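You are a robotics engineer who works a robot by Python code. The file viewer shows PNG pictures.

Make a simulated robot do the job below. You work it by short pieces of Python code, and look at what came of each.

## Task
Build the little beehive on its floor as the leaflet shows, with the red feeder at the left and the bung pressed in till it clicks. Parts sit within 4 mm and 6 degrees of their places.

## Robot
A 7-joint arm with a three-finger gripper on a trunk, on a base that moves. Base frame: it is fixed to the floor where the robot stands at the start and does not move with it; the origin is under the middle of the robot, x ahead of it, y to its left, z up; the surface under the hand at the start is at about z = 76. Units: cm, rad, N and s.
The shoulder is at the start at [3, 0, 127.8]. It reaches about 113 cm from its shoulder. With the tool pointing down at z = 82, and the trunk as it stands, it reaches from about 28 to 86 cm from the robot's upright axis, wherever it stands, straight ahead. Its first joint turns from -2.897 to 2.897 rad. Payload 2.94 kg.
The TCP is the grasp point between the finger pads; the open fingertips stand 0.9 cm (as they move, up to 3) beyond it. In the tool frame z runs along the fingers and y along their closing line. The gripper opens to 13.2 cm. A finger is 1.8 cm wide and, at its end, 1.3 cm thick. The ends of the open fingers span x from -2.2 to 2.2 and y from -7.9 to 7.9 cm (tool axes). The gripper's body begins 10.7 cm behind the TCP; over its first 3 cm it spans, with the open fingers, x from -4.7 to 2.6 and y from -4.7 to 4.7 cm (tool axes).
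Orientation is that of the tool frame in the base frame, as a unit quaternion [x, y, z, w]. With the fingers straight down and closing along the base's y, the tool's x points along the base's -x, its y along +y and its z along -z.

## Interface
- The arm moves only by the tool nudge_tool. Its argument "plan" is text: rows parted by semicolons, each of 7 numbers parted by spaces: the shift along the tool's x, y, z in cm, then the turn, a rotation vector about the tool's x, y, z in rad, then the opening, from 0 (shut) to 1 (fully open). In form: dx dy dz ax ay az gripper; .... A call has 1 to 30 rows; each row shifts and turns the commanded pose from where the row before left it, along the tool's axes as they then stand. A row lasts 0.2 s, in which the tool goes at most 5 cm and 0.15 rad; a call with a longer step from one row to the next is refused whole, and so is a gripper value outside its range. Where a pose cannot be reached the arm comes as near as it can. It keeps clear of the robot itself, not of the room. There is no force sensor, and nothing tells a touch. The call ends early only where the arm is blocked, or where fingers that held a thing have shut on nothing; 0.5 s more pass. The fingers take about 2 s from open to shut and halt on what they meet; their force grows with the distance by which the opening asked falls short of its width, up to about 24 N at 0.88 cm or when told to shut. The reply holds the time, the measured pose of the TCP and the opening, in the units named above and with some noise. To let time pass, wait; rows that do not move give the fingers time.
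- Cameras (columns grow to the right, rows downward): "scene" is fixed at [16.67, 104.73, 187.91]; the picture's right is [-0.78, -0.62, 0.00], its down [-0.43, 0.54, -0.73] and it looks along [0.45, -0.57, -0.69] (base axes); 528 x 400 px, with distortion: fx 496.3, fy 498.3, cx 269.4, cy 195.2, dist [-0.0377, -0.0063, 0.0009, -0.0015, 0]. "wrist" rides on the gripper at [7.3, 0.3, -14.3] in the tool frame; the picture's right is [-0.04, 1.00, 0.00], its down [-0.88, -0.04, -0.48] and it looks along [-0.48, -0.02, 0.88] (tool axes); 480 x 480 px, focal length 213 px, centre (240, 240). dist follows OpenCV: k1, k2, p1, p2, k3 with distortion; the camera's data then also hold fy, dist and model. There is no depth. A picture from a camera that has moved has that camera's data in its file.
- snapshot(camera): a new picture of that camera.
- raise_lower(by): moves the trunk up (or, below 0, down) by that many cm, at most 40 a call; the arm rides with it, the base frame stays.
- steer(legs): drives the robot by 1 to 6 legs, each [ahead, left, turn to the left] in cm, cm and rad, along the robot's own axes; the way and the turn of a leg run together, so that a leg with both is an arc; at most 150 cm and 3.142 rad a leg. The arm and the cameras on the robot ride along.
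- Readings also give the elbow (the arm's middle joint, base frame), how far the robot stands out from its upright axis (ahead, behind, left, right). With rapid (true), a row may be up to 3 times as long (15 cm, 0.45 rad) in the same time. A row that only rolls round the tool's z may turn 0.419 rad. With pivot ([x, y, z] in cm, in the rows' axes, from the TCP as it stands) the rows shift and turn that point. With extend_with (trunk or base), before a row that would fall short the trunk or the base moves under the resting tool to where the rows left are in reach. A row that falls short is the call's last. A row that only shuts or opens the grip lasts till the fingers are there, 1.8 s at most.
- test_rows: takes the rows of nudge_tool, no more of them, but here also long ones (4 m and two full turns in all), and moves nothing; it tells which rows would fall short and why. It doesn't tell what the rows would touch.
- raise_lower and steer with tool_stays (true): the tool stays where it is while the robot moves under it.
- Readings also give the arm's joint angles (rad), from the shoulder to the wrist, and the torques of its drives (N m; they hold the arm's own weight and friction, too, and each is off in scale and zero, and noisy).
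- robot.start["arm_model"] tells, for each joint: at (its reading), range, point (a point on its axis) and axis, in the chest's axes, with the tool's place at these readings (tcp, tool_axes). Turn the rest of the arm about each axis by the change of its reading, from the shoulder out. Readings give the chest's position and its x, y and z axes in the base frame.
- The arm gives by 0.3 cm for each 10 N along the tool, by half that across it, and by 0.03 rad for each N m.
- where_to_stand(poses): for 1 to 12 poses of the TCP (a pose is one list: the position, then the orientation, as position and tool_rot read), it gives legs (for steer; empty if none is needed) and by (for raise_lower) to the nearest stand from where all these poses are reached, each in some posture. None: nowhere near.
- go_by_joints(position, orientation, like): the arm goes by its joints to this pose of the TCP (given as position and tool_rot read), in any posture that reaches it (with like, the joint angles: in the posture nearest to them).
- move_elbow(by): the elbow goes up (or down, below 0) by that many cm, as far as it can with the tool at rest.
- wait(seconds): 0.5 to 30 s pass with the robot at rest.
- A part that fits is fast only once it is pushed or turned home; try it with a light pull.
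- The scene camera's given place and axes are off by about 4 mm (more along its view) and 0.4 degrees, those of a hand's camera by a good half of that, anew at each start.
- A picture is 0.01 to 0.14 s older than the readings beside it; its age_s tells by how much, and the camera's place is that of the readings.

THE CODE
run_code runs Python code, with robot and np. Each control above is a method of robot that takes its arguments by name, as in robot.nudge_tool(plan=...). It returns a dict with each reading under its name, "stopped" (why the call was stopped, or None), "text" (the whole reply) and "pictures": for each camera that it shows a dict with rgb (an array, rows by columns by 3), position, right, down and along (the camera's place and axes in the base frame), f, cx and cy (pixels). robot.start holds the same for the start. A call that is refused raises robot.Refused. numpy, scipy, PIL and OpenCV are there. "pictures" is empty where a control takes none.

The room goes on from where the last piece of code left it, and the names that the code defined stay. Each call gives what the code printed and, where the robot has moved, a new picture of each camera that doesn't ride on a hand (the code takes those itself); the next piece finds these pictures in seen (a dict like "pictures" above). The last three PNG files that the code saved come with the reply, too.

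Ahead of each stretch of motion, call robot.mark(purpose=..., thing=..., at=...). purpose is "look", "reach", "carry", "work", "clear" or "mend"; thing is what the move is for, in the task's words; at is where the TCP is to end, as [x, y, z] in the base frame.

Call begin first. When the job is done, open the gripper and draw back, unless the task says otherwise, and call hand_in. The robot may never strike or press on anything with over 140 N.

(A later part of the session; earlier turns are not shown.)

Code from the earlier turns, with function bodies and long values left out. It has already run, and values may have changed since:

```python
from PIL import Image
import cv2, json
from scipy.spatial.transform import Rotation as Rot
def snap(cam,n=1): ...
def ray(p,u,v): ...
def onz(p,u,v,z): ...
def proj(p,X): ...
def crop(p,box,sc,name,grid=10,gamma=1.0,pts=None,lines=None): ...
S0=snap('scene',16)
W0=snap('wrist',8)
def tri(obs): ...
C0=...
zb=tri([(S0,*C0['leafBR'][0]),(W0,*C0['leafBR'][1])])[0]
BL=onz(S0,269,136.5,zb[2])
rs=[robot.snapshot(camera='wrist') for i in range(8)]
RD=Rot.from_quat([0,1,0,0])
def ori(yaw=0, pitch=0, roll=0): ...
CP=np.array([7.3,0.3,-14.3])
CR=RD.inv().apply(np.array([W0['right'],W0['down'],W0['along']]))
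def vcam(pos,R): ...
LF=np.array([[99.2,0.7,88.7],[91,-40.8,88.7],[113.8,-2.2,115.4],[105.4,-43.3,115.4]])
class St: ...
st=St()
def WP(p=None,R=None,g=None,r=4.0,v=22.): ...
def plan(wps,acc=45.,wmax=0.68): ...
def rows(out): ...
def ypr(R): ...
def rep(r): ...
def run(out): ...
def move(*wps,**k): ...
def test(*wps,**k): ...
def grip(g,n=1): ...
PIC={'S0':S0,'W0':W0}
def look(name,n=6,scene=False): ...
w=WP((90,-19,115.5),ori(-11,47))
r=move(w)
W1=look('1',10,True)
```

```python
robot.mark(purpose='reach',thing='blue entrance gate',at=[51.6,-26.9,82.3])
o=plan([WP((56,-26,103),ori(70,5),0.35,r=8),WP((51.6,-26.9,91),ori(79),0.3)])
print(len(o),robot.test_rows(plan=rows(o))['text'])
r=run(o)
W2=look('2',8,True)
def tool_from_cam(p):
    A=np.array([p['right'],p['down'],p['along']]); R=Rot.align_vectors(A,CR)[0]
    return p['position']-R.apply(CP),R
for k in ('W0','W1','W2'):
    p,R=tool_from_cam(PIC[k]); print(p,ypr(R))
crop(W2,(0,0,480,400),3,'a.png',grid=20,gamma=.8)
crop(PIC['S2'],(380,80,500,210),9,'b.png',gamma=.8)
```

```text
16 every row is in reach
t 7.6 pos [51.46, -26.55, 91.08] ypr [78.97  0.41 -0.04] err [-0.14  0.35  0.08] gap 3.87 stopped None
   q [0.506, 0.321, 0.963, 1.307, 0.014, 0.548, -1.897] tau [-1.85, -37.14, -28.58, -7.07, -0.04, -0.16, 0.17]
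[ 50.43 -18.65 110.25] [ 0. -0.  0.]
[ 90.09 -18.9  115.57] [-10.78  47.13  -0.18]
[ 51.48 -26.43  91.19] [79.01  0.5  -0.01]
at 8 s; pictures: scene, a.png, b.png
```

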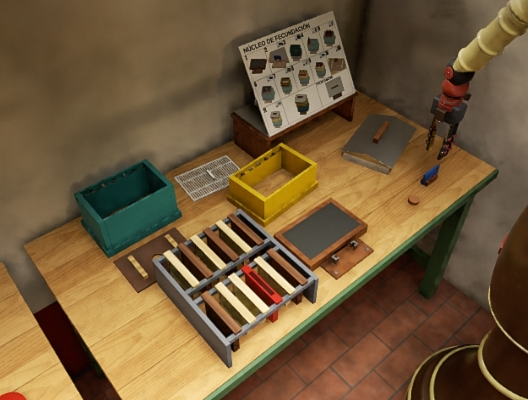

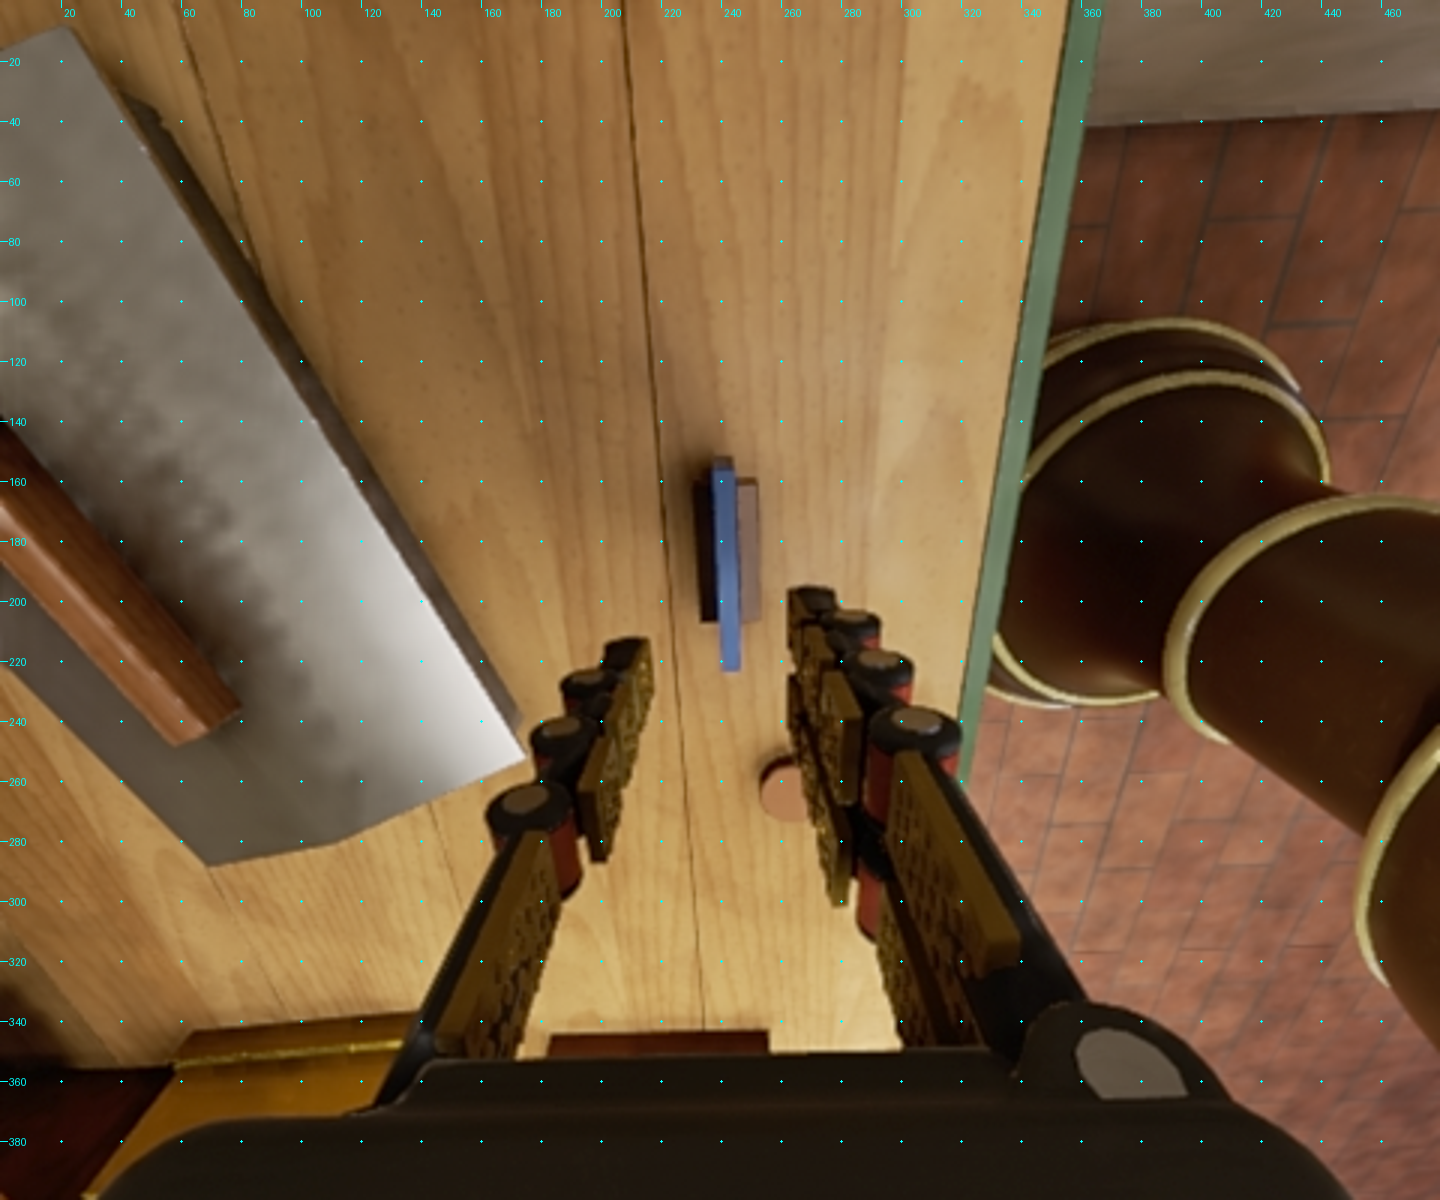

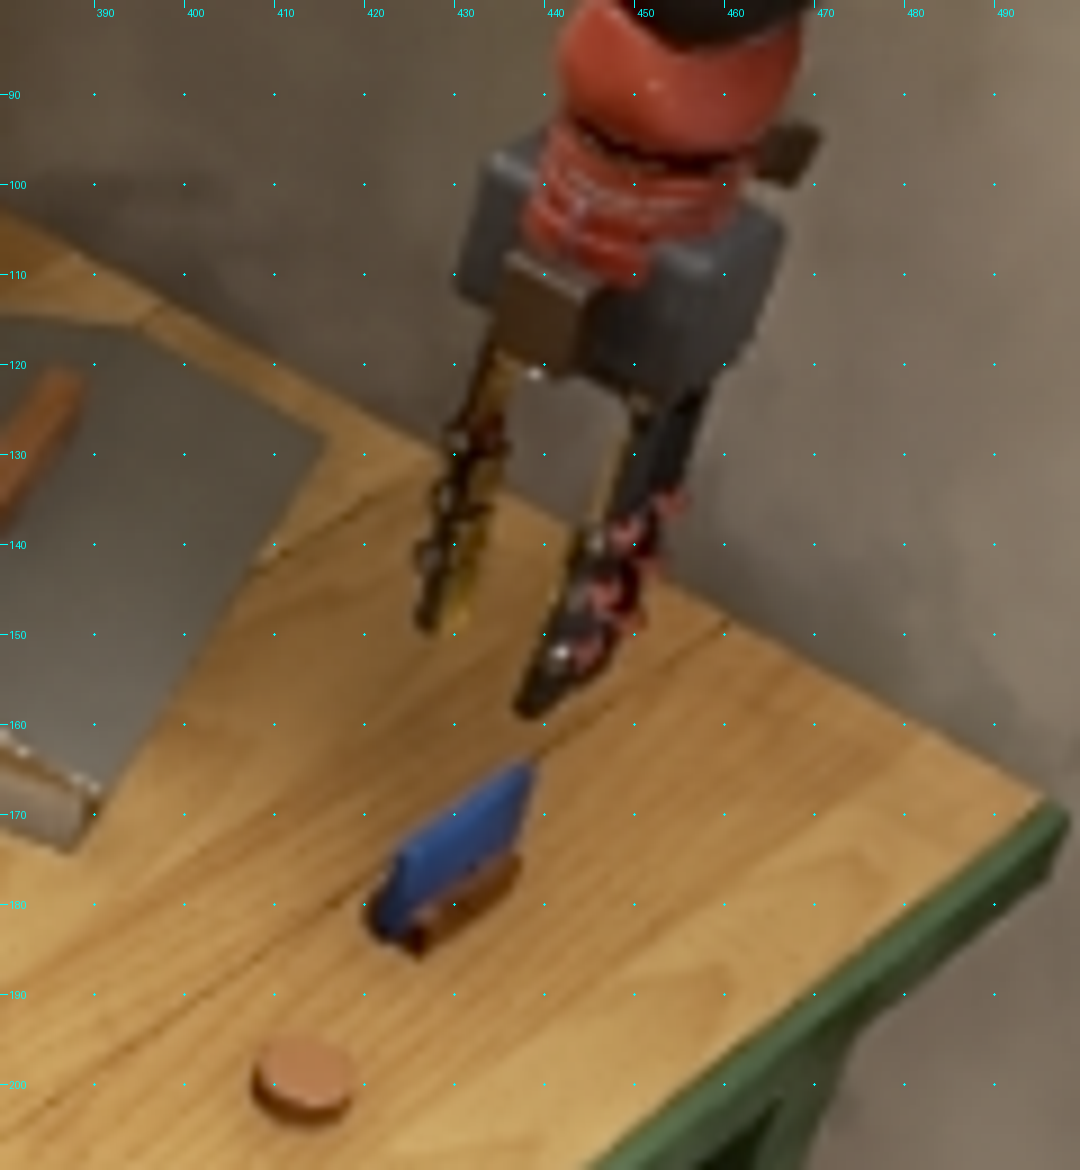

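```python
rs=[robot.snapshot(camera='wrist')['pictures']['wrist'] for i in range(4)]
for p in rs:
    a,R=tool_from_cam(p); print(a,ypr(R))
crop(W2,(160,140,290,290),8,'a.png',gamma=.7)
crop(S0,(330,100,445,210),10,'b.png',gamma=.7)
crop(W1,(0,0,480,290),3,'c.png',gamma=.7,grid=20)
```

```text
[ 51.48 -26.43  91.19] [79.01  0.5  -0.01]
[ 51.48 -26.43  91.19] [79.01  0.5  -0.01]
[ 51.48 -26.43  91.19] [79.01  0.5  -0.01]
[ 51.48 -26.43  91.19] [79.01  0.5  -0.01]
at 8 s; pictures: a.png, b.png, c.png
```

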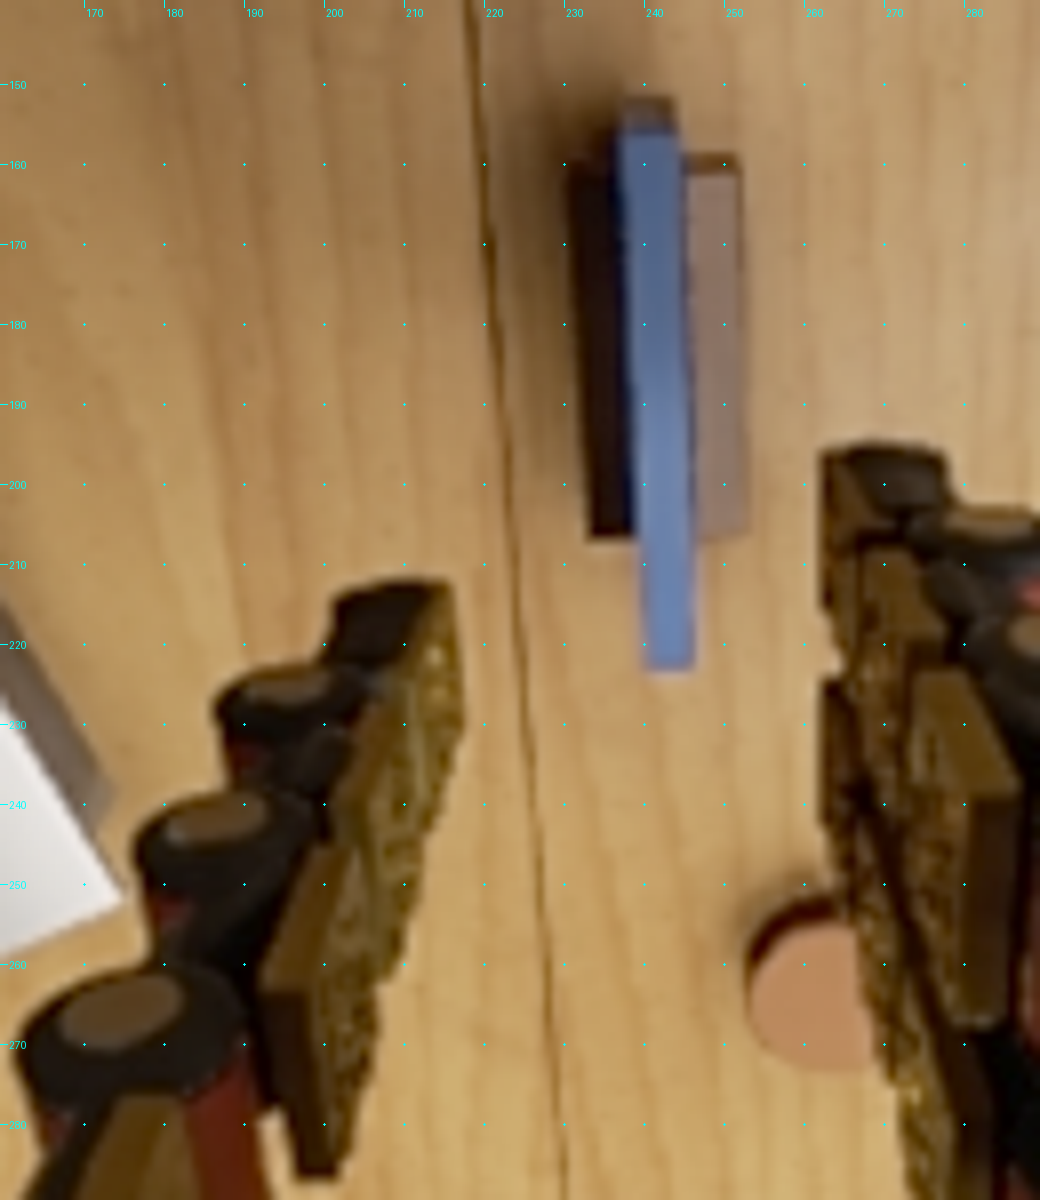

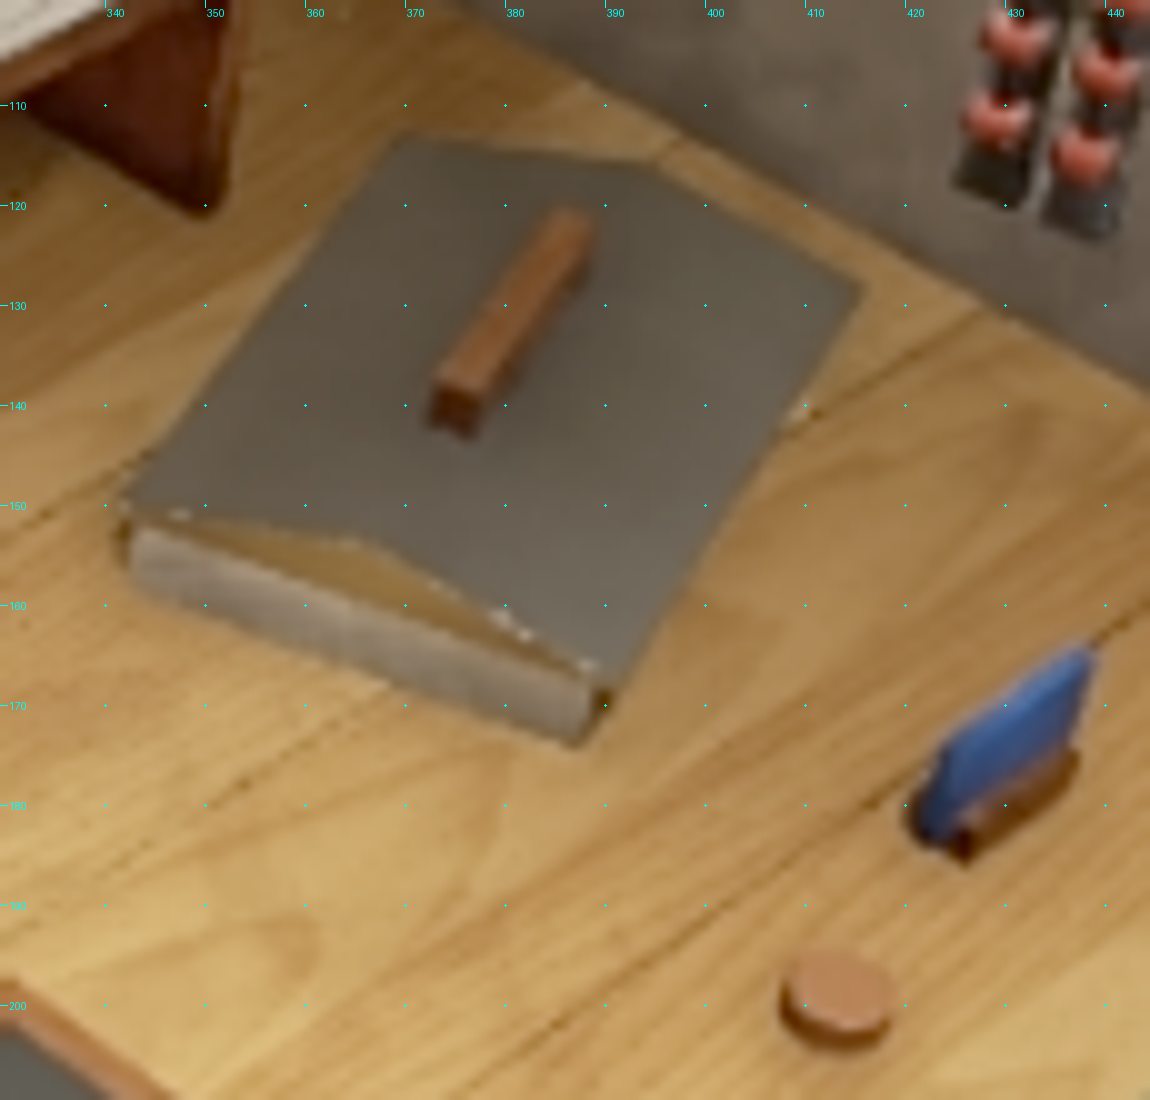

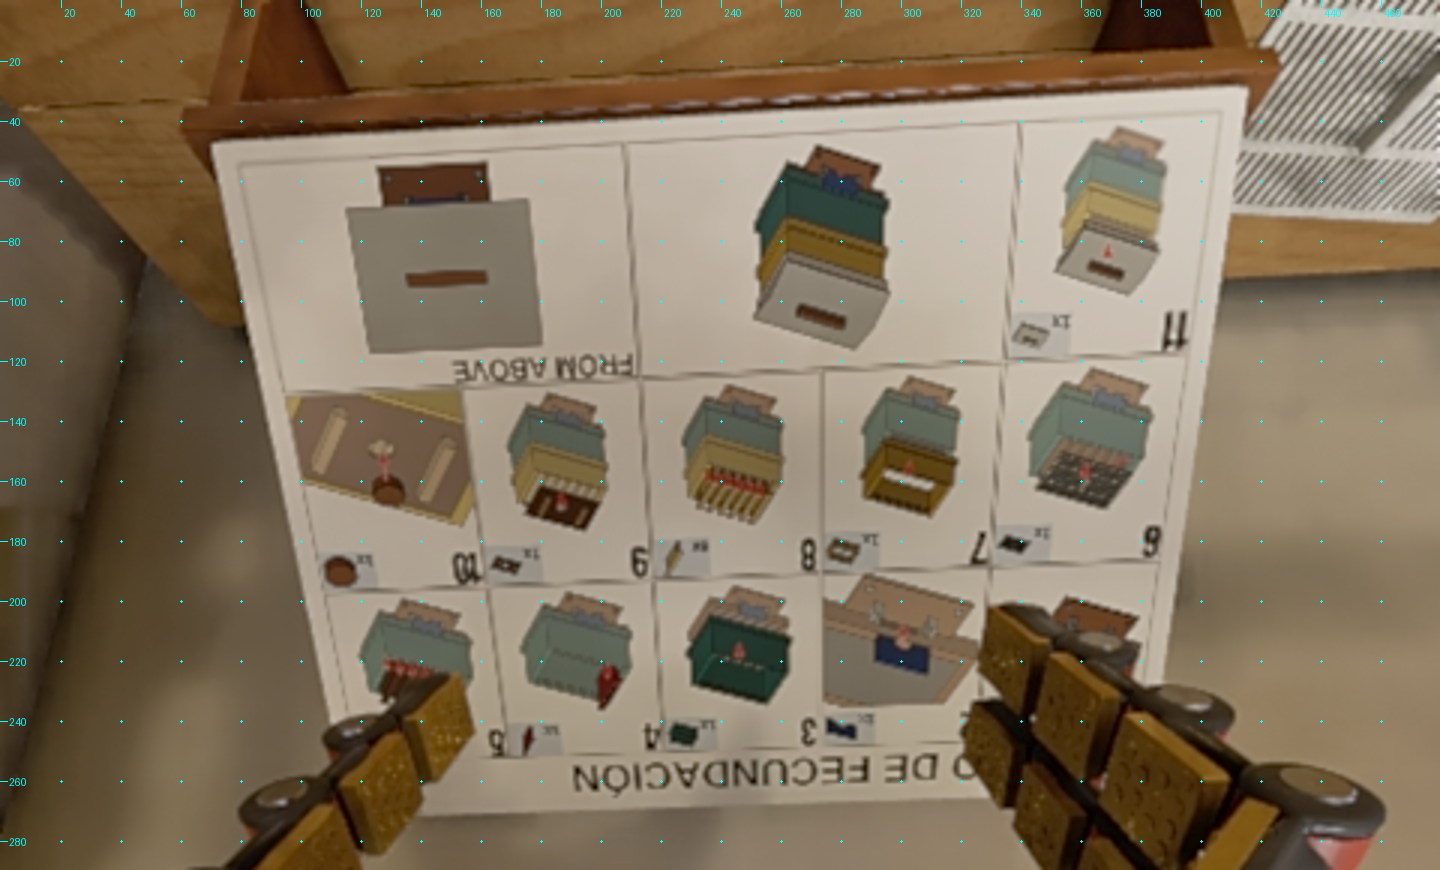

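```python
from scipy.optimize import least_squares
CAL=dict(w=np.zeros(6),s=np.zeros(6),v={})
def cam(name,cal=None):
    cal=cal or CAL; p=PIC[name]; q=dict(p); A=np.array([p['right'],p['down'],p['along']])
    if name[0]=='S':
        d=cal['s']; q['position']=p['position']+d[:3]; A=Rot.from_rotvec(np.radians(d[3:])).apply(A)
    else:
        if 'tool' not in p: p['tool']=tool_from_cam(p)
        t,R=p['tool']; e=cal['v'].get(name,np.zeros(6)); d=cal['w']
        t=t+e[:3]; R=Rot.from_rotvec(np.radians(e[3:]))*R
        q['position']=t+R.apply(CP+d[:3]); A=(R*Rot.from_rotvec(np.radians(d[3:]))).apply(CR); q['tool']=(t,R)
    q['right'],q['down'],q['along']=A; return q
def proj(p,X):
    X=np.atleast_2d(X)-p['position']; z=X@p['along']; x=X@p['right']/z; y=X@p['down']/z
    if 'dist' in p:
        k1,k2,p1,p2,k3=p['dist']; r2=x*x+y*y; f=1+k1*r2+k2*r2*r2
        x,y=x*f+2*p1*x*y+p2*(r2+2*x*x),y*f+p1*(r2+2*y*y)+2*p2*x*y
    return np.stack([p['f']*x+p['cx'],p.get('fy',p['f'])*y+p['cy']],1)
OBS={k:{'S0':a,'W0':b} for k,(a,b) in C0.items() if k not in('tbl','foot')}
OBS.update(rFL={'S0':(391,167.7),'W0':(234.3,221),'W2':(174.7,252.2)},rFR={'S0':(416,128.3),'W2':(22.5,8)},rBL={'S0':(341,150),'W0':(246.5,284.2),'W2':(68.8,288.3)},rBR={'S0':(369.3,112.2),'W0':(153,297.3)},ridL={'S0':(366.5,153.8),'W2':(112,280.3)},hLB={'W0':(212,272.7),'W2':(57.5,248),'S0':(372.5,137)},
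 gateR={'W2':(240.6,156),'W0':(178.0,169.2),'S0':(438,164.5)},gateL={'W2':(243,223.2),'W0':(218.3,175.2),'S0':(424.3,174.6)},leafBR={'W1':(70,47),'W0':(162,338.5),'S0':(355.3,90.3)},leafBL={'W1':(415.3,28),'S0':(268.8,136.4)},ySk={'W2':(63.5,343),'W0':(308,268.2),'S0':(317.5,184.7)},flB={'W2':(255.5,342.7),'W0':(352.8,183.7),'S0':(366,231.5)},
 tblB={'W1':(76,108.5),'W0':(120.5,339)},tbl={'W0':(78.3,82),'S0':(496.3,168.3)},exBR={'W1':(477.5,73.5)})
del OBS['exBR']; OBS['bung']['W2']=(264.3,264)
# leaflet homography
def gray(p): return cv2.cvtColor(p['rgb'],cv2.COLOR_RGB2GRAY).astype(np.float32)
H=cv2.getPerspectiveTransform(np.float32([[268.8,136.4],[355.3,90.3],[238,45.5],[332.5,10]]),np.float32([[415.3,28],[70,47],[382,264.5],[116,272]]))
def bp(g,a,b): g=np.log(g+10); return cv2.GaussianBlur(g,(0,0),a)-cv2.GaussianBlur(g,(0,0),b)
gs=cv2.warpPerspective(gray(S0),H,(480,480),flags=cv2.INTER_CUBIC); A=bp(gs,.8,8); B=bp(gray(W1),1.8,8)
for i,(u,v) in enumerate([(145,75),(275,80),(372,70),(128,152),(243,150),(362,146),(246,215),(192,216),(295,215),(235,255)]):
    m=cv2.matchTemplate(A[v-28:v+29,u-32:u+33],B[v-20:v+21,u-24:u+25],cv2.TM_CCOEFF_NORMED); y,x=np.unravel_index(m.argmax(),m.shape)
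    dx=x-8+.5*(m[y,x-1]-m[y,x+1])/(m[y,x-1]+m[y,x+1]-2*m[y,x]); dy=y-8+.5*(m[y-1,x]-m[y+1,x])/(m[y-1,x]+m[y+1,x]-2*m[y,x])
    q=np.linalg.inv(H)@[u+dx,v+dy,1]; OBS['lf%d'%i]={'W1':(u,v),'S0':tuple(q[:2]/q[2])}; print(i,round(m.max(),2),round(dx,1),round(dy,1))
FING={'W2':[(.9,-1,215.3,212.3),(-.9,-1,217.5,229.5),(2.2,1,262,196),(.4,1,262,215.3),(-.4,1,262,224.5),(-2.2,1,262,242)],'W0':[(.9,-1,153,224.3),(-.9,-1,158.2,243),(2.2,1,328,202),(.4,1,325.3,223.7),(-.4,1,324,233.3),(-2.2,1,320.7,251.7)]}
def BA(verbose=True):
    names=list(OBS); views=sorted({v for o in OBS.values() for v in o}); wv=[v for v in views if v[0]=='W']
    X0=np.array([tri([(cam(v),*uv) for v,uv in OBS[n].items()])[0] for n in names])
    idx={v:[i for i,n in enumerate(names) if v in OBS[n]] for v in views}; uv={v:np.array([OBS[names[i]][v] for i in idx[v]]) for v in views}
    def un(x): return dict(w=x[:6],s=x[6:12],v={v:x[16+6*i:22+6*i] for i,v in enumerate(wv)}),x[12:16],x[16+6*len(wv):].reshape(-1,3)
    def f(x):
        c,fg,X=un(x); r=[x[:3]/.25,x[3:6]/.3,x[6:9]/.5,x[9:12]/.4]+[e/np.array([.06]*3+[.12]*3) for e in c['v'].values()]
        for v in views: r.append(((proj(cam(v,c),X[idx[v]])-uv[v])/.4).ravel())
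        for j,v in enumerate(('W2','W0')):
            q=cam(v,c); t,R=q['tool']; F=np.array(FING[v]); r.append(((proj(q,t+R.apply(np.c_[F[:,0],F[:,1]*fg[2*j],np.full(6,fg[2*j+1])]))-F[:,2:])/.6).ravel())
        r.append([(fg[0]-1.95)/.1,(fg[2]-6.6)/.1,(fg[3]-.9)/.1])
        return np.concatenate(r)
    s=least_squares(f,np.r_[np.zeros(12),1.95,2.8,6.6,.9,np.zeros(6*len(wv)),X0.ravel()],loss='soft_l1',f_scale=2)
    c,fg,X=un(s.x); CAL.update(c); sd=np.sqrt(np.diag(np.linalg.inv(s.jac.T@s.jac)))
    print('w',c['w'],sd[:6],'\ns',c['s'],sd[6:12],'\nfing',fg,c['v'])
    PT=dict(zip(names,X))
    if verbose:
        for n in names: print(n,PT[n],{v:(proj(cam(v),PT[n])[0]-u).round(1).tolist() for v,u in OBS[n].items()})
    return PT
PT=BA()
```

```text
code10:28: RuntimeWarning: invalid value encountered in log
  def bp(g,a,b): g=np.log(g+10); return cv2.GaussianBlur(g,(0,0),a)-cv2.GaussianBlur(g,(0,0),b)
0 0.97 1.7 -3.7
1 0.94 1.3 -1.5
2 0.96 0.1 -1.3
3 0.96 0.9 -2.5
4 0.95 1.6 -2.0
5 0.97 0.4 -1.3
6 0.98 1.7 -1.2
7 0.97 1.5 -1.5
8 0.94 1.5 -0.8
9 0.89 1.9 -0.7
w [ 0.16  0.   -0.14 -0.05 -0.03 -0.4 ] [0.07 0.06 0.11 0.17 0.16 0.12] 
s [-0.86 -0.17  0.3   0.15  0.07 -0.04] [0.41 0.42 0.44 0.15 0.16 0.13] 
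fing [2.01 3.   6.74 0.88] {'W0': array([ 0.05,  0.01,  0.04,  0.1 , -0.11, -0.04]), 'W1': array([-0.02, -0.01, -0.01, -0.07, -0.01, -0.12]), 'W2': array([-0.01, -0.  , -0.03, -0.11,  0.1 ,  0.1 ])}
lbR [50.19 12.25 76.59] {'S0': [0.2, 0.1], 'W0': [0.0, 0.1]}
lbL [53.08 27.75 76.88] {'S0': [0.2, 0.1], 'W0': [0.0, 0.2]}
scR [51.81 13.31 77.15] {'S0': [-0.0, -0.0], 'W0': [-0.0, -0.0]}
scL [54.28 26.18 77.3 ] {'S0': [-0.1, -0.0], 'W0': [-0.0, -0.1]}
giFR [57.57  8.1  79.49] {'S0': [0.2, 0.1], 'W0': [0.0, 0.2]}
giFL [61.48 28.64 79.64] {'S0': [0.0, 0.0], 'W0': [0.0, 0.0]}
foFR [55.78  6.93 79.26] {'S0': [0.0, 0.0], 'W0': [0.0, 0.0]}
bung [ 50.37 -13.79  77.66] {'S0': [0.3, -0.1], 'W0': [0.2, -0.2], 'W2': [-0.3, -0.0]}
yFR [79.49  0.07 86.41] {'S0': [-0.0, -0.1], 'W0': [0.0, -0.1]}
yBR [94.92 -1.54 86.66] {'S0': [-0.1, -0.4], 'W0': [0.1, -0.3]}
leafBR [ 89.51 -39.65  89.55] {'W1': [0.0, -0.1], 'W0': [-0.4, 0.8], 'S0': [-0.3, 1.1]}
gateR [ 50.32 -30.73  80.82] {'W2': [-0.0, -0.1], 'W0': [0.2, 0.0], 'S0': [0.2, -0.1]}
gateL [ 51.79 -22.89  80.88] {'W2': [0.2, -0.0], 'W0': [-0.0, 0.1], 'S0': [-0.2, -0.0]}
rFL [ 62.32 -20.24  79.86] {'S0': [0.2, 0.3], 'W0': [-0.1, 0.1], 'W2': [-0.1, 0.1]}
rFR [ 66.07 -46.58  79.61] {'S0': [-0.1, -0.1], 'W2': [0.0, -0.0]}
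rBL [ 80.76 -17.84  79.96] {'S0': [0.0, -0.0], 'W0': [0.2, -0.2], 'W2': [-0.1, -0.0]}
rBR [ 84.48 -44.08  79.99] {'S0': [0.1, 0.4], 'W0': [-0.1, 0.3]}
ridL [ 71.49 -19.05  82.05] {'S0': [0.1, 0.2], 'W2': [-0.1, 0.0]}
hLB [ 73.54 -26.07  83.93] {'W0': [-0.3, -0.3], 'W2': [-0.1, 0.1], 'S0': [-0.1, 0.4]}
leafBL [97.35  1.74 89.48] {'W1': [0.0, 0.1], 'S0': [0.3, 0.3]}
ySk [79.15 -0.96 77.84] {'W2': [70.3, -0.5], 'W0': [0.1, 4.1], 'S0': [-0.3, -2.8]}
flB [55.72  6.89 76.29] {'W2': [-0.1, 0.1], 'W0': [-0.1, -0.2], 'S0': [-0.0, 0.0]}
tblB [107.56 -62.53  75.12] {'W1': [-0.3, 0.5], 'W0': [0.6, -0.5]}
tbl [ 34.89 -47.92  75.8 ] {'W0': [-0.1, -0.1], 'S0': [-0.2, 0.0]}
lf0 [ 92.85 -31.28  92.39] {'W1': [-0.0, -0.1], 'S0': [-0.2, -0.2]}
lf1 [ 96.39 -15.13  93.67] {'W1': [0.0, 0.0], 'S0': [0.1, 0.1]}
lf2 [98.39 -3.22 93.13] {'W1': [0.0, 0.0], 'S0': [0.1, 0.1]}
lf3 [ 96.22 -35.54 100.49] {'W1': [0.0, -0.1], 'S0': [-0.1, -0.4]}
lf4 [ 99.46 -20.11 100.71] {'W1': [0.0, -0.1], 'S0': [-0.1, -0.2]}
lf5 [102.54  -4.31 100.8 ] {'W1': [0.0, 0.0], 'S0': [0.0, 0.1]}
lf6 [103.74 -20.77 108.51] {'W1': [0.0, -0.1], 'S0': [0.0, -0.1]}
lf7 [102.08 -28.54 108.43] {'W1': [0.0, -0.1], 'S0': [0.0, -0.3]}
lf8 [105.26 -13.74 108.71] {'W1': [-0.0, 0.0], 'S0': [0.0, 0.1]}
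lf9 [106.31 -23.17 113.87] {'W1': [0.0, -0.1], 'S0': [0.0, -0.1]}
at 8 s; pictures: none, as the robot has not moved
```

```python
for k in ('ySk','tblB','tbl'): del OBS[k]
def cur(p=None):
    p=p or robot.snapshot(camera='wrist')['pictures']['wrist']; t,R=tool_from_cam(p)
    return (t+np.array(st.last['position']))/2, Rot.concatenate([R,Rot.from_quat(st.last['tool_rot'])]).mean()
def look(name,n=6,scene=False):
    p=PIC['W'+name]=snap('wrist',n); p['gap']=st.last['finger_gap']; t,R=tool_from_cam(p); p['tool']=cur(p)
    print('   cam-derived',t,ypr(R),' mean err',p['tool'][0]-st.p,np.degrees((p['tool'][1]*st.R.inv()).as_rotvec()))
    if scene: PIC['S'+name]=snap('scene',n)
    return cam('W'+name)
move(WP((51.1,-27.05,87),ori(79.4),0.22,r=2),WP((51.1,-27.05,81.85),g=0.2,v=12))
w=look('3')
crop(w,(160,140,320,340),6,'a.png',gamma=.7,pts=[PT['gateR'],PT['gateL']])
```

```text
t 9.0 pos [51.12, -27.11, 81.81] ypr [79.54  0.23  0.1 ] err [ 0.02 -0.06 -0.04] gap 2.75 stopped None
   q [0.517, 0.51, 0.993, 1.201, 0.014, 0.436, -1.916] tau [-1.51, -39.4, -26.54, -5.89, -0.11, -0.25, 0.1]
   cam-derived [ 51.2  -27.    82.04] [79.57  0.36  0.07]  mean err [ 0.06 -0.01  0.07] [0.31 0.03 0.15]
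at 9 s; pictures: scene, a.png
```

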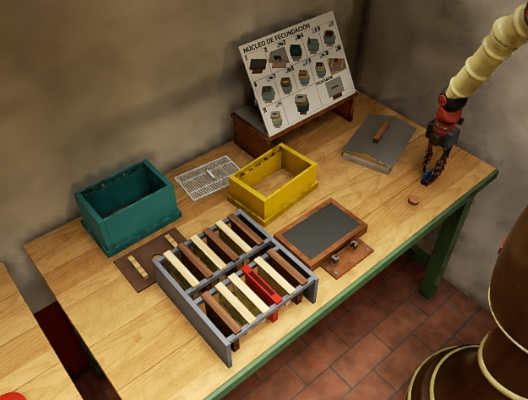

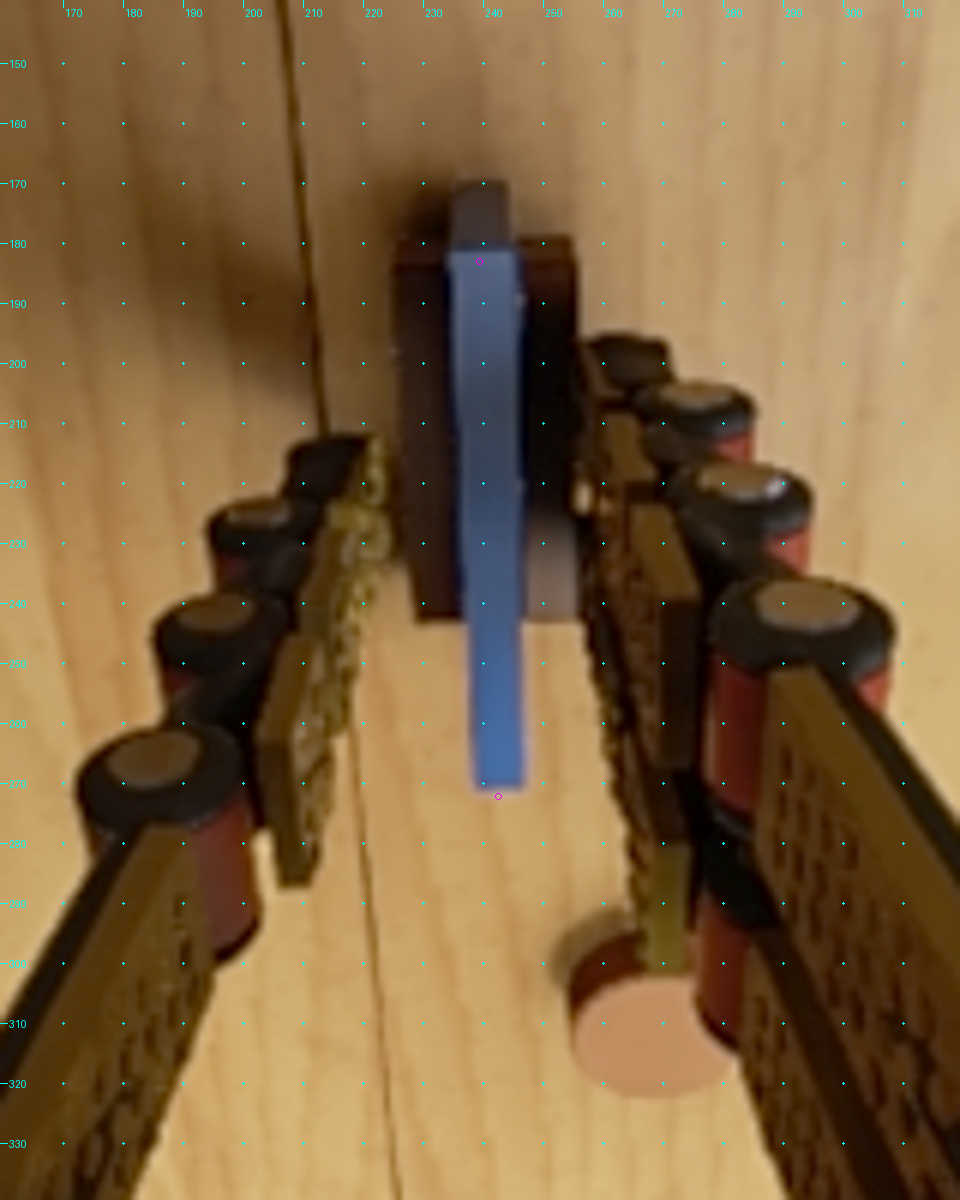

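```python
OBS['gateR']['W3']=(239.7,181.2);OBS['gateL']['W3']=(242.6,271.2)
def T(**o): 
    X,e=tri([(cam(v),*uv) for v,uv in o.items()]); print(X,e); return X
gR=T(W0=(396.8,183.2),S0=(353.3,243)); gL=T(W0=(432,189),S0=(335,256.7)); gc=(gR+gL)/2
grip(0.0)
w=look('4')
crop(w,(160,140,320,340),5,'b.png',gamma=.7)
robot.mark(purpose='carry',thing='blue entrance gate',at=[gc[0],gc[1],82.4])
move(WP(st.p+[0,0,7],r=4,v=15),WP((gc[0],gc[1]-.2,89),r=4),WP((gc[0],gc[1]-.2,86.5),ori(79.2),v=12))
w=look('5',scene=True)
crop(w,(0,40,400,360),3,'c.png',gamma=.7,grid=20)
crop(w,(190,140,300,290),8,'a.png',gamma=.7,pts=[gR,gL])
```

```text
[55.43 15.15 78.67] [-0.03  0.19  0.15  0.1 ]
[56.83 22.95 78.96] [-0.01 -0.23 -0.1  -0.09]
t 10.0 pos [51.03, -27.01, 81.86] ypr [79.45  0.31  0.19] err [-0.07  0.04  0.01] gap 0.81 stopped None
   q [0.517, 0.508, 0.993, 1.203, 0.014, 0.436, -1.918] tau [-2.02, -38.81, -27.47, -6.69, -0.03, -0.26, 0.11]
   cam-derived [ 51.12 -26.88  82.09] [79.6   0.56  0.02]  mean err [-0.02  0.11  0.13] [0.44 0.02 0.13]
t 14.2 pos [56.03, 18.64, 86.46] ypr [79.45 -0.16 -0.01] err [-0.1  -0.21 -0.04] gap 0.81 stopped None
   q [-0.339, 0.447, 0.934, 1.265, -0.002, 0.49, -1.047] tau [-1.59, -39.14, -27.85, -6.54, -0.18, -0.29, 0.07]
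   cam-derived [56.08 18.89 86.6 ] [79.56  0.06 -0.04]  mean err [-0.08 -0.09  0.03] [-0.06 -0.02  0.31]
at 14 s; pictures: scene, b.png, c.png, a.png
```

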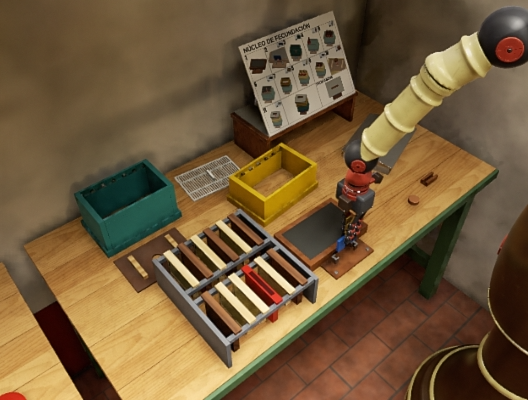

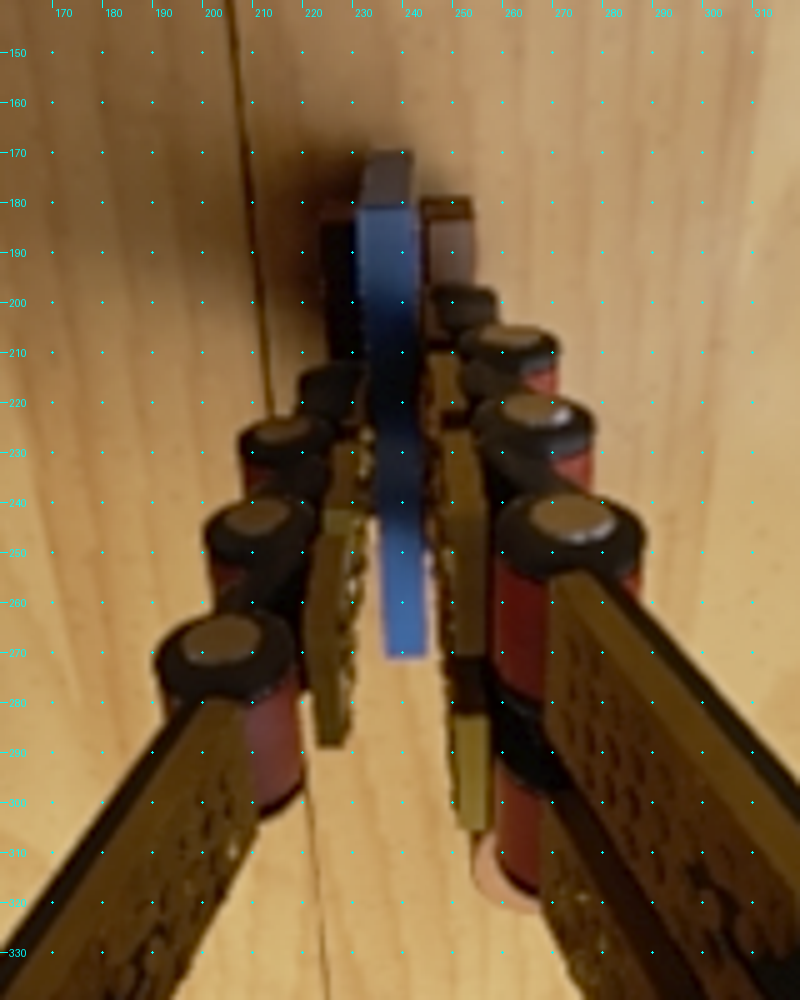

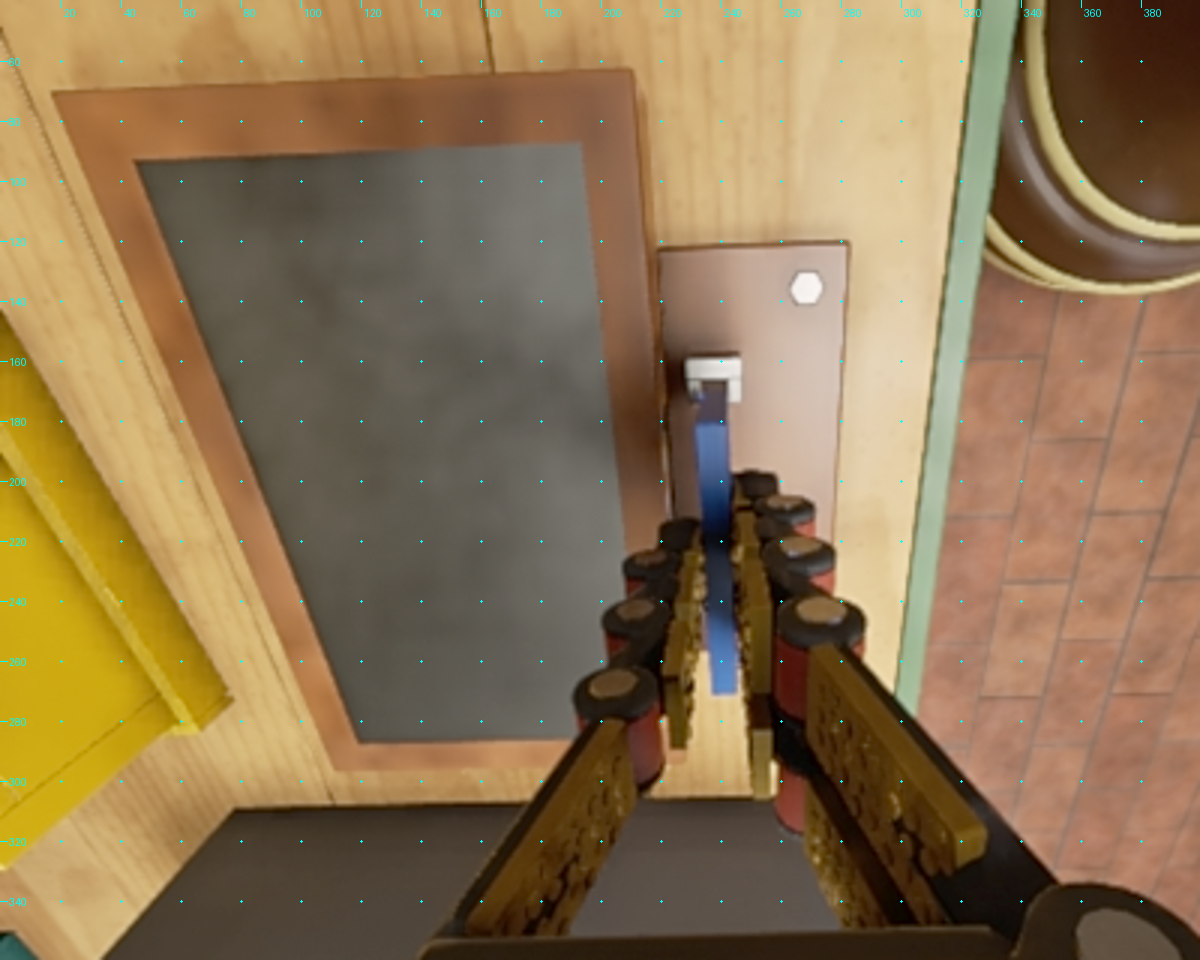

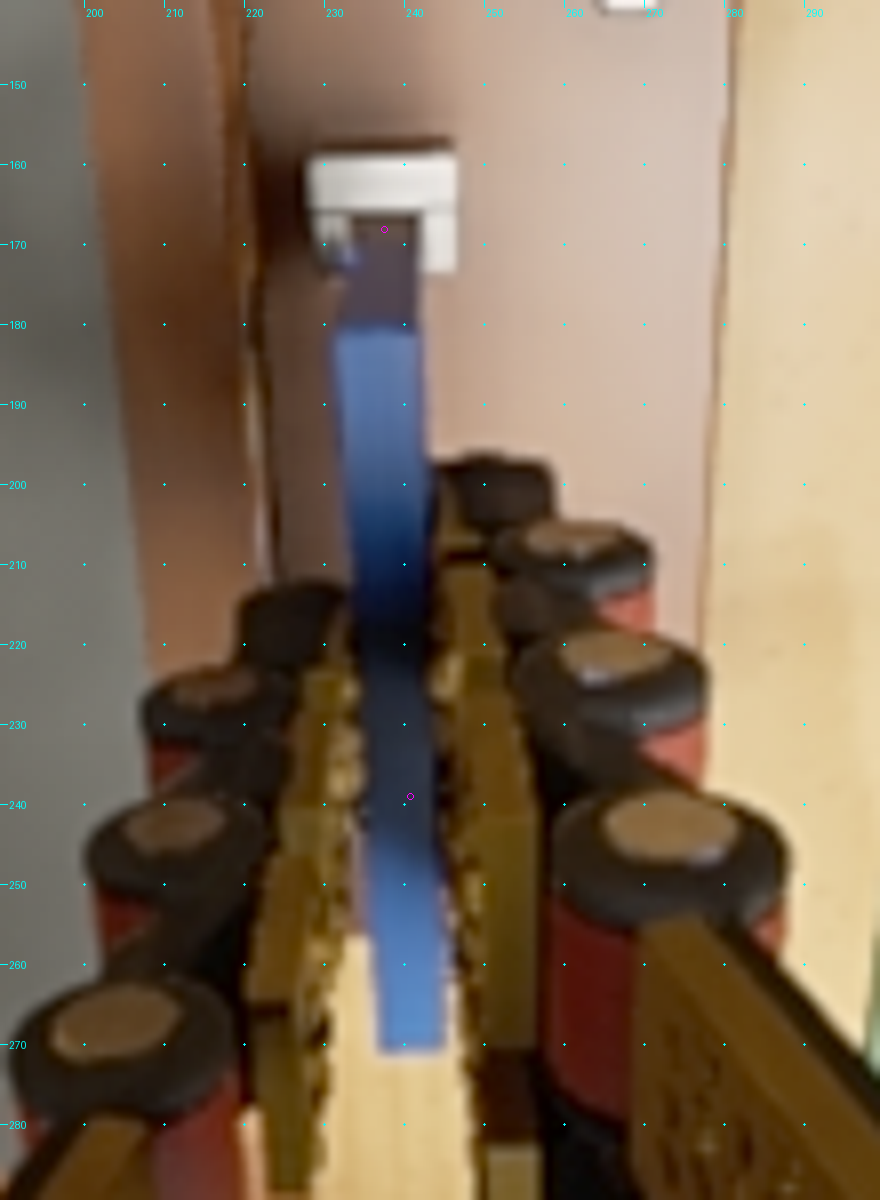

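```python
RDG={'W0':([50.39,-18.59,110.25],(0,0,0)),'W1':([90.18,-18.87,115.43],(-11.05,47.15,.06)),'W2':([51.46,-26.55,91.08],(78.97,.41,-.04)),'W3':([51.12,-27.11,81.81],(79.54,.23,.1)),'W4':([51.03,-27.01,81.86],(79.45,.31,.19)),'W5':([56.03,18.64,86.46],(79.45,-.16,-.01))}
for k,(t,e) in RDG.items():
    R=ori(*e); p=PIC[k]; t2,R2=tool_from_cam(p)
    print(k,R.inv().apply(p['position']-t),np.degrees((R.inv()*R2).as_rotvec()),R.inv().apply(t2-t))
from scipy.ndimage import map_coordinates
def edge(p,a,b,w=2.5,n=None,sm=1.0):
    a=np.array(a,float);b=np.array(b,float);L=np.linalg.norm(b-a);d=(b-a)/L;nn=np.array([-d[1],d[0]]);n=n or int(np.clip(L/3,3,25))
    ts=np.linspace(0,1,n);s=np.arange(-w-.5,w+.51,.125);out=[];im=p['rgb'].astype(float)
    for t in ts:
        c=a+(b-a)*t
        if not(2<c[0]<im.shape[1]-3 and 2<c[1]<im.shape[0]-3): continue
        P=c+s[:,None,None]*nn+np.array([-sm,0,sm])[None,:,None]*d
        v=np.stack([cv2.remap(im[...,k].astype(np.float32),P[...,0].astype(np.float32),P[...,1].astype(np.float32),cv2.INTER_CUBIC).mean(1) for k in range(3)],1)
        v=v@np.array([[.3,.59,.11],[.2,-.17,-.03],[-.07,-.13,.2]]).T
        g=np.linalg.norm(v[8:]-v[:-8],axis=1);i=g.argmax()
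        if i in(0,len(g)-1) or g[i]<3: continue
        lo=i;hi=i
        while lo>0 and g[lo-1]>.6*g[i]: lo-=1
        while hi<len(g)-1 and g[hi+1]>.6*g[i]: hi+=1
        ww=g[lo:hi+1]-.6*g[i]; out.append(c+nn*(s[4:-4][lo:hi+1]@ww/ww.sum()))
    return np.array(out).reshape(-1,2)
def line(p,a,b,w=2.5):
    P=edge(p,a,b,w);vx,vy,x,y=cv2.fitLine(P.astype(np.float32),cv2.DIST_HUBER,0.4,.01,.01).ravel();return np.array([-vy,vx,vy*x-vx*y],float)
def isect(l,m): q=np.cross(l,m);return q[:2]/q[2]
def quad(p,c,rng=None,w=2.):
    c=np.array(c,float);L=[]
    for i in range(4):
        a,b=c[i],c[(i+1)%4];t0,t1=(rng or {}).get(i,(.06,.94));L.append(line(p,a+(b-a)*t0,a+(b-a)*t1,w))
    return np.array([isect(L[i-1],L[i]) for i in range(4)])
# order: FR, FL, BL, BR
qi5=quad(PIC['W5'],[(193.3,87),(212,286),(118.5,287),(44.3,92.7)],{0:(.05,.6),1:(.35,.95)}); qiS=quad(S0,[(359.8,223.7),(310,259.5),(281.3,234.2),(330,202.5)],w=1.5)
qo5=quad(PIC['W5'],[(211,62.5),(226,294.5),(111,296.3),(16.7,70)],{0:(.05,.2),1:(.45,.95)}); print(qi5,qiS,qo5)
for i,k in enumerate(('FR','FL','BL','BR')):
    OBS.setdefault('gi'+k,{}).update(W5=tuple(qi5[i]),S0=tuple(qiS[i]))
OBS['foFR']['W5']=(210.7,62.4); OBS['foBR']={'W5':tuple(qo5[3]),'S0':(330.2,197.2)}; OBS['foBL']={'W5':tuple(qo5[2]),'S0':(273.3,234.6)}
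OBS['scR']['W5']=(268.3,135.4); OBS['lbR']['W5']=(282.5,120.7)
OBS['ySkFL']={'W5':(77.3,272.7),'S0':(264.3,226.5)}
PT=BA()
```

```text
W0 [  7.26   0.24 -14.3 ] [-0. -0. -0.] [-0.04 -0.06  0.  ]
W1 [  7.25   0.24 -14.46] [ 0.05  0.02 -0.18] [-0.05 -0.05 -0.16]
W2 [  7.2    0.29 -14.4 ] [-0.03 -0.09 -0.04] [-0.12  0.   -0.11]
W3 [  7.21   0.25 -14.51] [ 0.03 -0.13 -0.03] [-0.12 -0.05 -0.23]
W4 [  7.21   0.26 -14.5 ] [ 0.17 -0.25 -0.15] [-0.15 -0.07 -0.23]
W5 [  7.1    0.29 -14.41] [ 0.03 -0.22 -0.11] [-0.25 -0.01 -0.14]
[[193.16  86.8 ]
 [214.94 285.45]
 [118.99 287.77]
 [ 43.72  92.97]] [[360.38 223.9 ]
 [310.07 259.67]
 [280.67 234.11]
 [330.58 201.6 ]] [[211.05  61.89]
 [228.02 294.1 ]
 [110.92 296.68]
 [ 15.85  69.85]]
w [ 0.17  0.06 -0.14  0.1  -0.04 -0.34] [0.06 0.05 0.1  0.12 0.14 0.1 ] 
s [-0.47 -0.33  0.44  0.13  0.27 -0.05] [0.36 0.36 0.45 0.15 0.16 0.1 ] 
fing [2.01 3.01 6.75 0.88] {'W0': array([ 0.04,  0.02,  0.04,  0.03, -0.15, -0.  ]), 'W1': array([-0.02, -0.01, -0.02,  0.  ,  0.05, -0.07]), 'W2': array([-0.05, -0.07, -0.01, -0.07,  0.03,  0.04]), 'W3': array([ 0.03,  0.06,  0.02,  0.  , -0.  ,  0.01]), 'W5': array([ 0.01,  0.01, -0.04, -0.  ,  0.02,  0.02])}
lbR [50.17 12.04 76.64] {'S0': [0.2, 0.1], 'W0': [0.1, 0.1], 'W5': [-0.1, -0.0]}
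lbL [53.08 27.5  76.85] {'S0': [0.2, 0.2], 'W0': [0.0, 0.2]}
scR [51.8  13.01 77.22] {'S0': [0.2, -0.2], 'W0': [-0.3, 0.0], 'W5': [0.1, 0.2]}
scL [54.28 25.93 77.28] {'S0': [-0.0, -0.0], 'W0': [-0.0, -0.0]}
giFR [57.51  7.93 79.52] {'S0': [-0.3, 0.1], 'W0': [0.1, 0.0], 'W5': [0.0, -0.1]}
giFL [61.48 28.45 79.6 ] {'S0': [-0.1, 0.0], 'W0': [0.2, 0.1], 'W5': [0.0, -0.2]}
foFR [55.69  6.71 79.36] {'S0': [0.4, 0.0], 'W0': [0.0, -0.3], 'W5': [-0.2, 0.1]}
bung [ 50.39 -13.92  77.79] {'S0': [0.1, -0.1], 'W0': [0.2, -0.1], 'W2': [-0.1, -0.1]}
yFR [79.45 -0.05 86.44] {'S0': [-0.0, -0.0], 'W0': [0.0, -0.0]}
yBR [94.88 -1.65 86.67] {'S0': [-0.1, -0.4], 'W0': [0.1, -0.3]}
leafBR [ 89.43 -39.64  89.6 ] {'W1': [-0.2, 0.0], 'W0': [0.0, 0.4], 'S0': [-0.3, 1.2]}
gateR [ 50.3  -30.82  80.95] {'W2': [0.0, -0.2], 'W0': [0.1, -0.0], 'S0': [0.1, 0.0], 'W3': [-0.1, 0.1]}
gateL [ 51.79 -23.    80.98] {'W2': [0.2, -0.1], 'W0': [-0.1, 0.1], 'S0': [-0.3, 0.1], 'W3': [0.0, 0.1]}
rFL [ 62.31 -20.35  79.98] {'S0': [0.2, 0.3], 'W0': [-0.1, 0.2], 'W2': [-0.0, 0.1]}
rFR [ 66.01 -46.65  79.72] {'S0': [-0.1, -0.1], 'W2': [0.0, -0.0]}
rBL [ 80.75 -17.96  80.09] {'S0': [-0.0, -0.3], 'W0': [0.1, 0.0], 'W2': [0.1, -0.1]}
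rBR [ 84.48 -44.2   80.08] {'S0': [0.1, 0.2], 'W0': [-0.0, 0.1]}
ridL [ 71.49 -19.16  82.16] {'S0': [0.1, 0.1], 'W2': [-0.0, 0.0]}
hLB [ 73.54 -26.18  84.03] {'W0': [-0.3, -0.2], 'W2': [-0.1, 0.1], 'S0': [-0.1, 0.3]}
leafBL [97.3   1.69 89.56] {'W1': [0.0, 0.1], 'S0': [0.2, 0.2]}
flB [55.73  6.7  76.4 ] {'W2': [0.1, -0.1], 'W0': [0.0, 0.1], 'S0': [-0.1, -0.1]}
lf0 [ 92.72 -31.2   92.52] {'W1': [-0.0, -0.1], 'S0': [-0.2, -0.2]}
lf1 [ 96.3  -15.14  93.74] {'W1': [0.0, 0.0], 'S0': [0.1, 0.1]}
lf2 [98.33 -3.26 93.19] {'W1': [0.0, 0.0], 'S0': [0.0, 0.0]}
lf3 [ 96.15 -35.52 100.51] {'W1': [0.0, -0.1], 'S0': [-0.1, -0.2]}
lf4 [ 99.4  -20.11 100.74] {'W1': [0.0, -0.0], 'S0': [-0.0, -0.1]}
lf5 [102.5   -4.35 100.83] {'W1': [0.0, 0.0], 'S0': [0.0, 0.1]}
lf6 [103.71 -20.79 108.5 ] {'W1': [0.0, -0.0], 'S0': [0.0, -0.1]}
lf7 [102.07 -28.56 108.41] {'W1': [0.0, -0.1], 'S0': [0.0, -0.2]}
lf8 [105.23 -13.77 108.71] {'W1': [-0.0, 0.0], 'S0': [0.0, 0.1]}
lf9 [106.31 -23.2  113.85] {'W1': [0.0, -0.1], 'S0': [0.0, -0.1]}
giBL [73.62 26.06 79.7 ] {'W5': [-0.0, 0.0], 'S0': [0.0, 0.0]}
giBR [69.58  5.69 79.81] {'W5': [0.0, -0.0], 'S0': [-0.0, -0.0]}
foBR [70.97  3.77 79.53] {'W5': [0.0, -0.0], 'S0': [-0.1, -0.3]}
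foBL [75.49 27.31 79.57] {'W5': [0.2, -0.1], 'S0': [-0.3, -0.6]}
ySkFL [81.04 24.45 76.46] {'W5': [-0.1, 0.0], 'S0': [0.1, 0.3]}
at 14 s; pictures: none, as the robot has not moved
```

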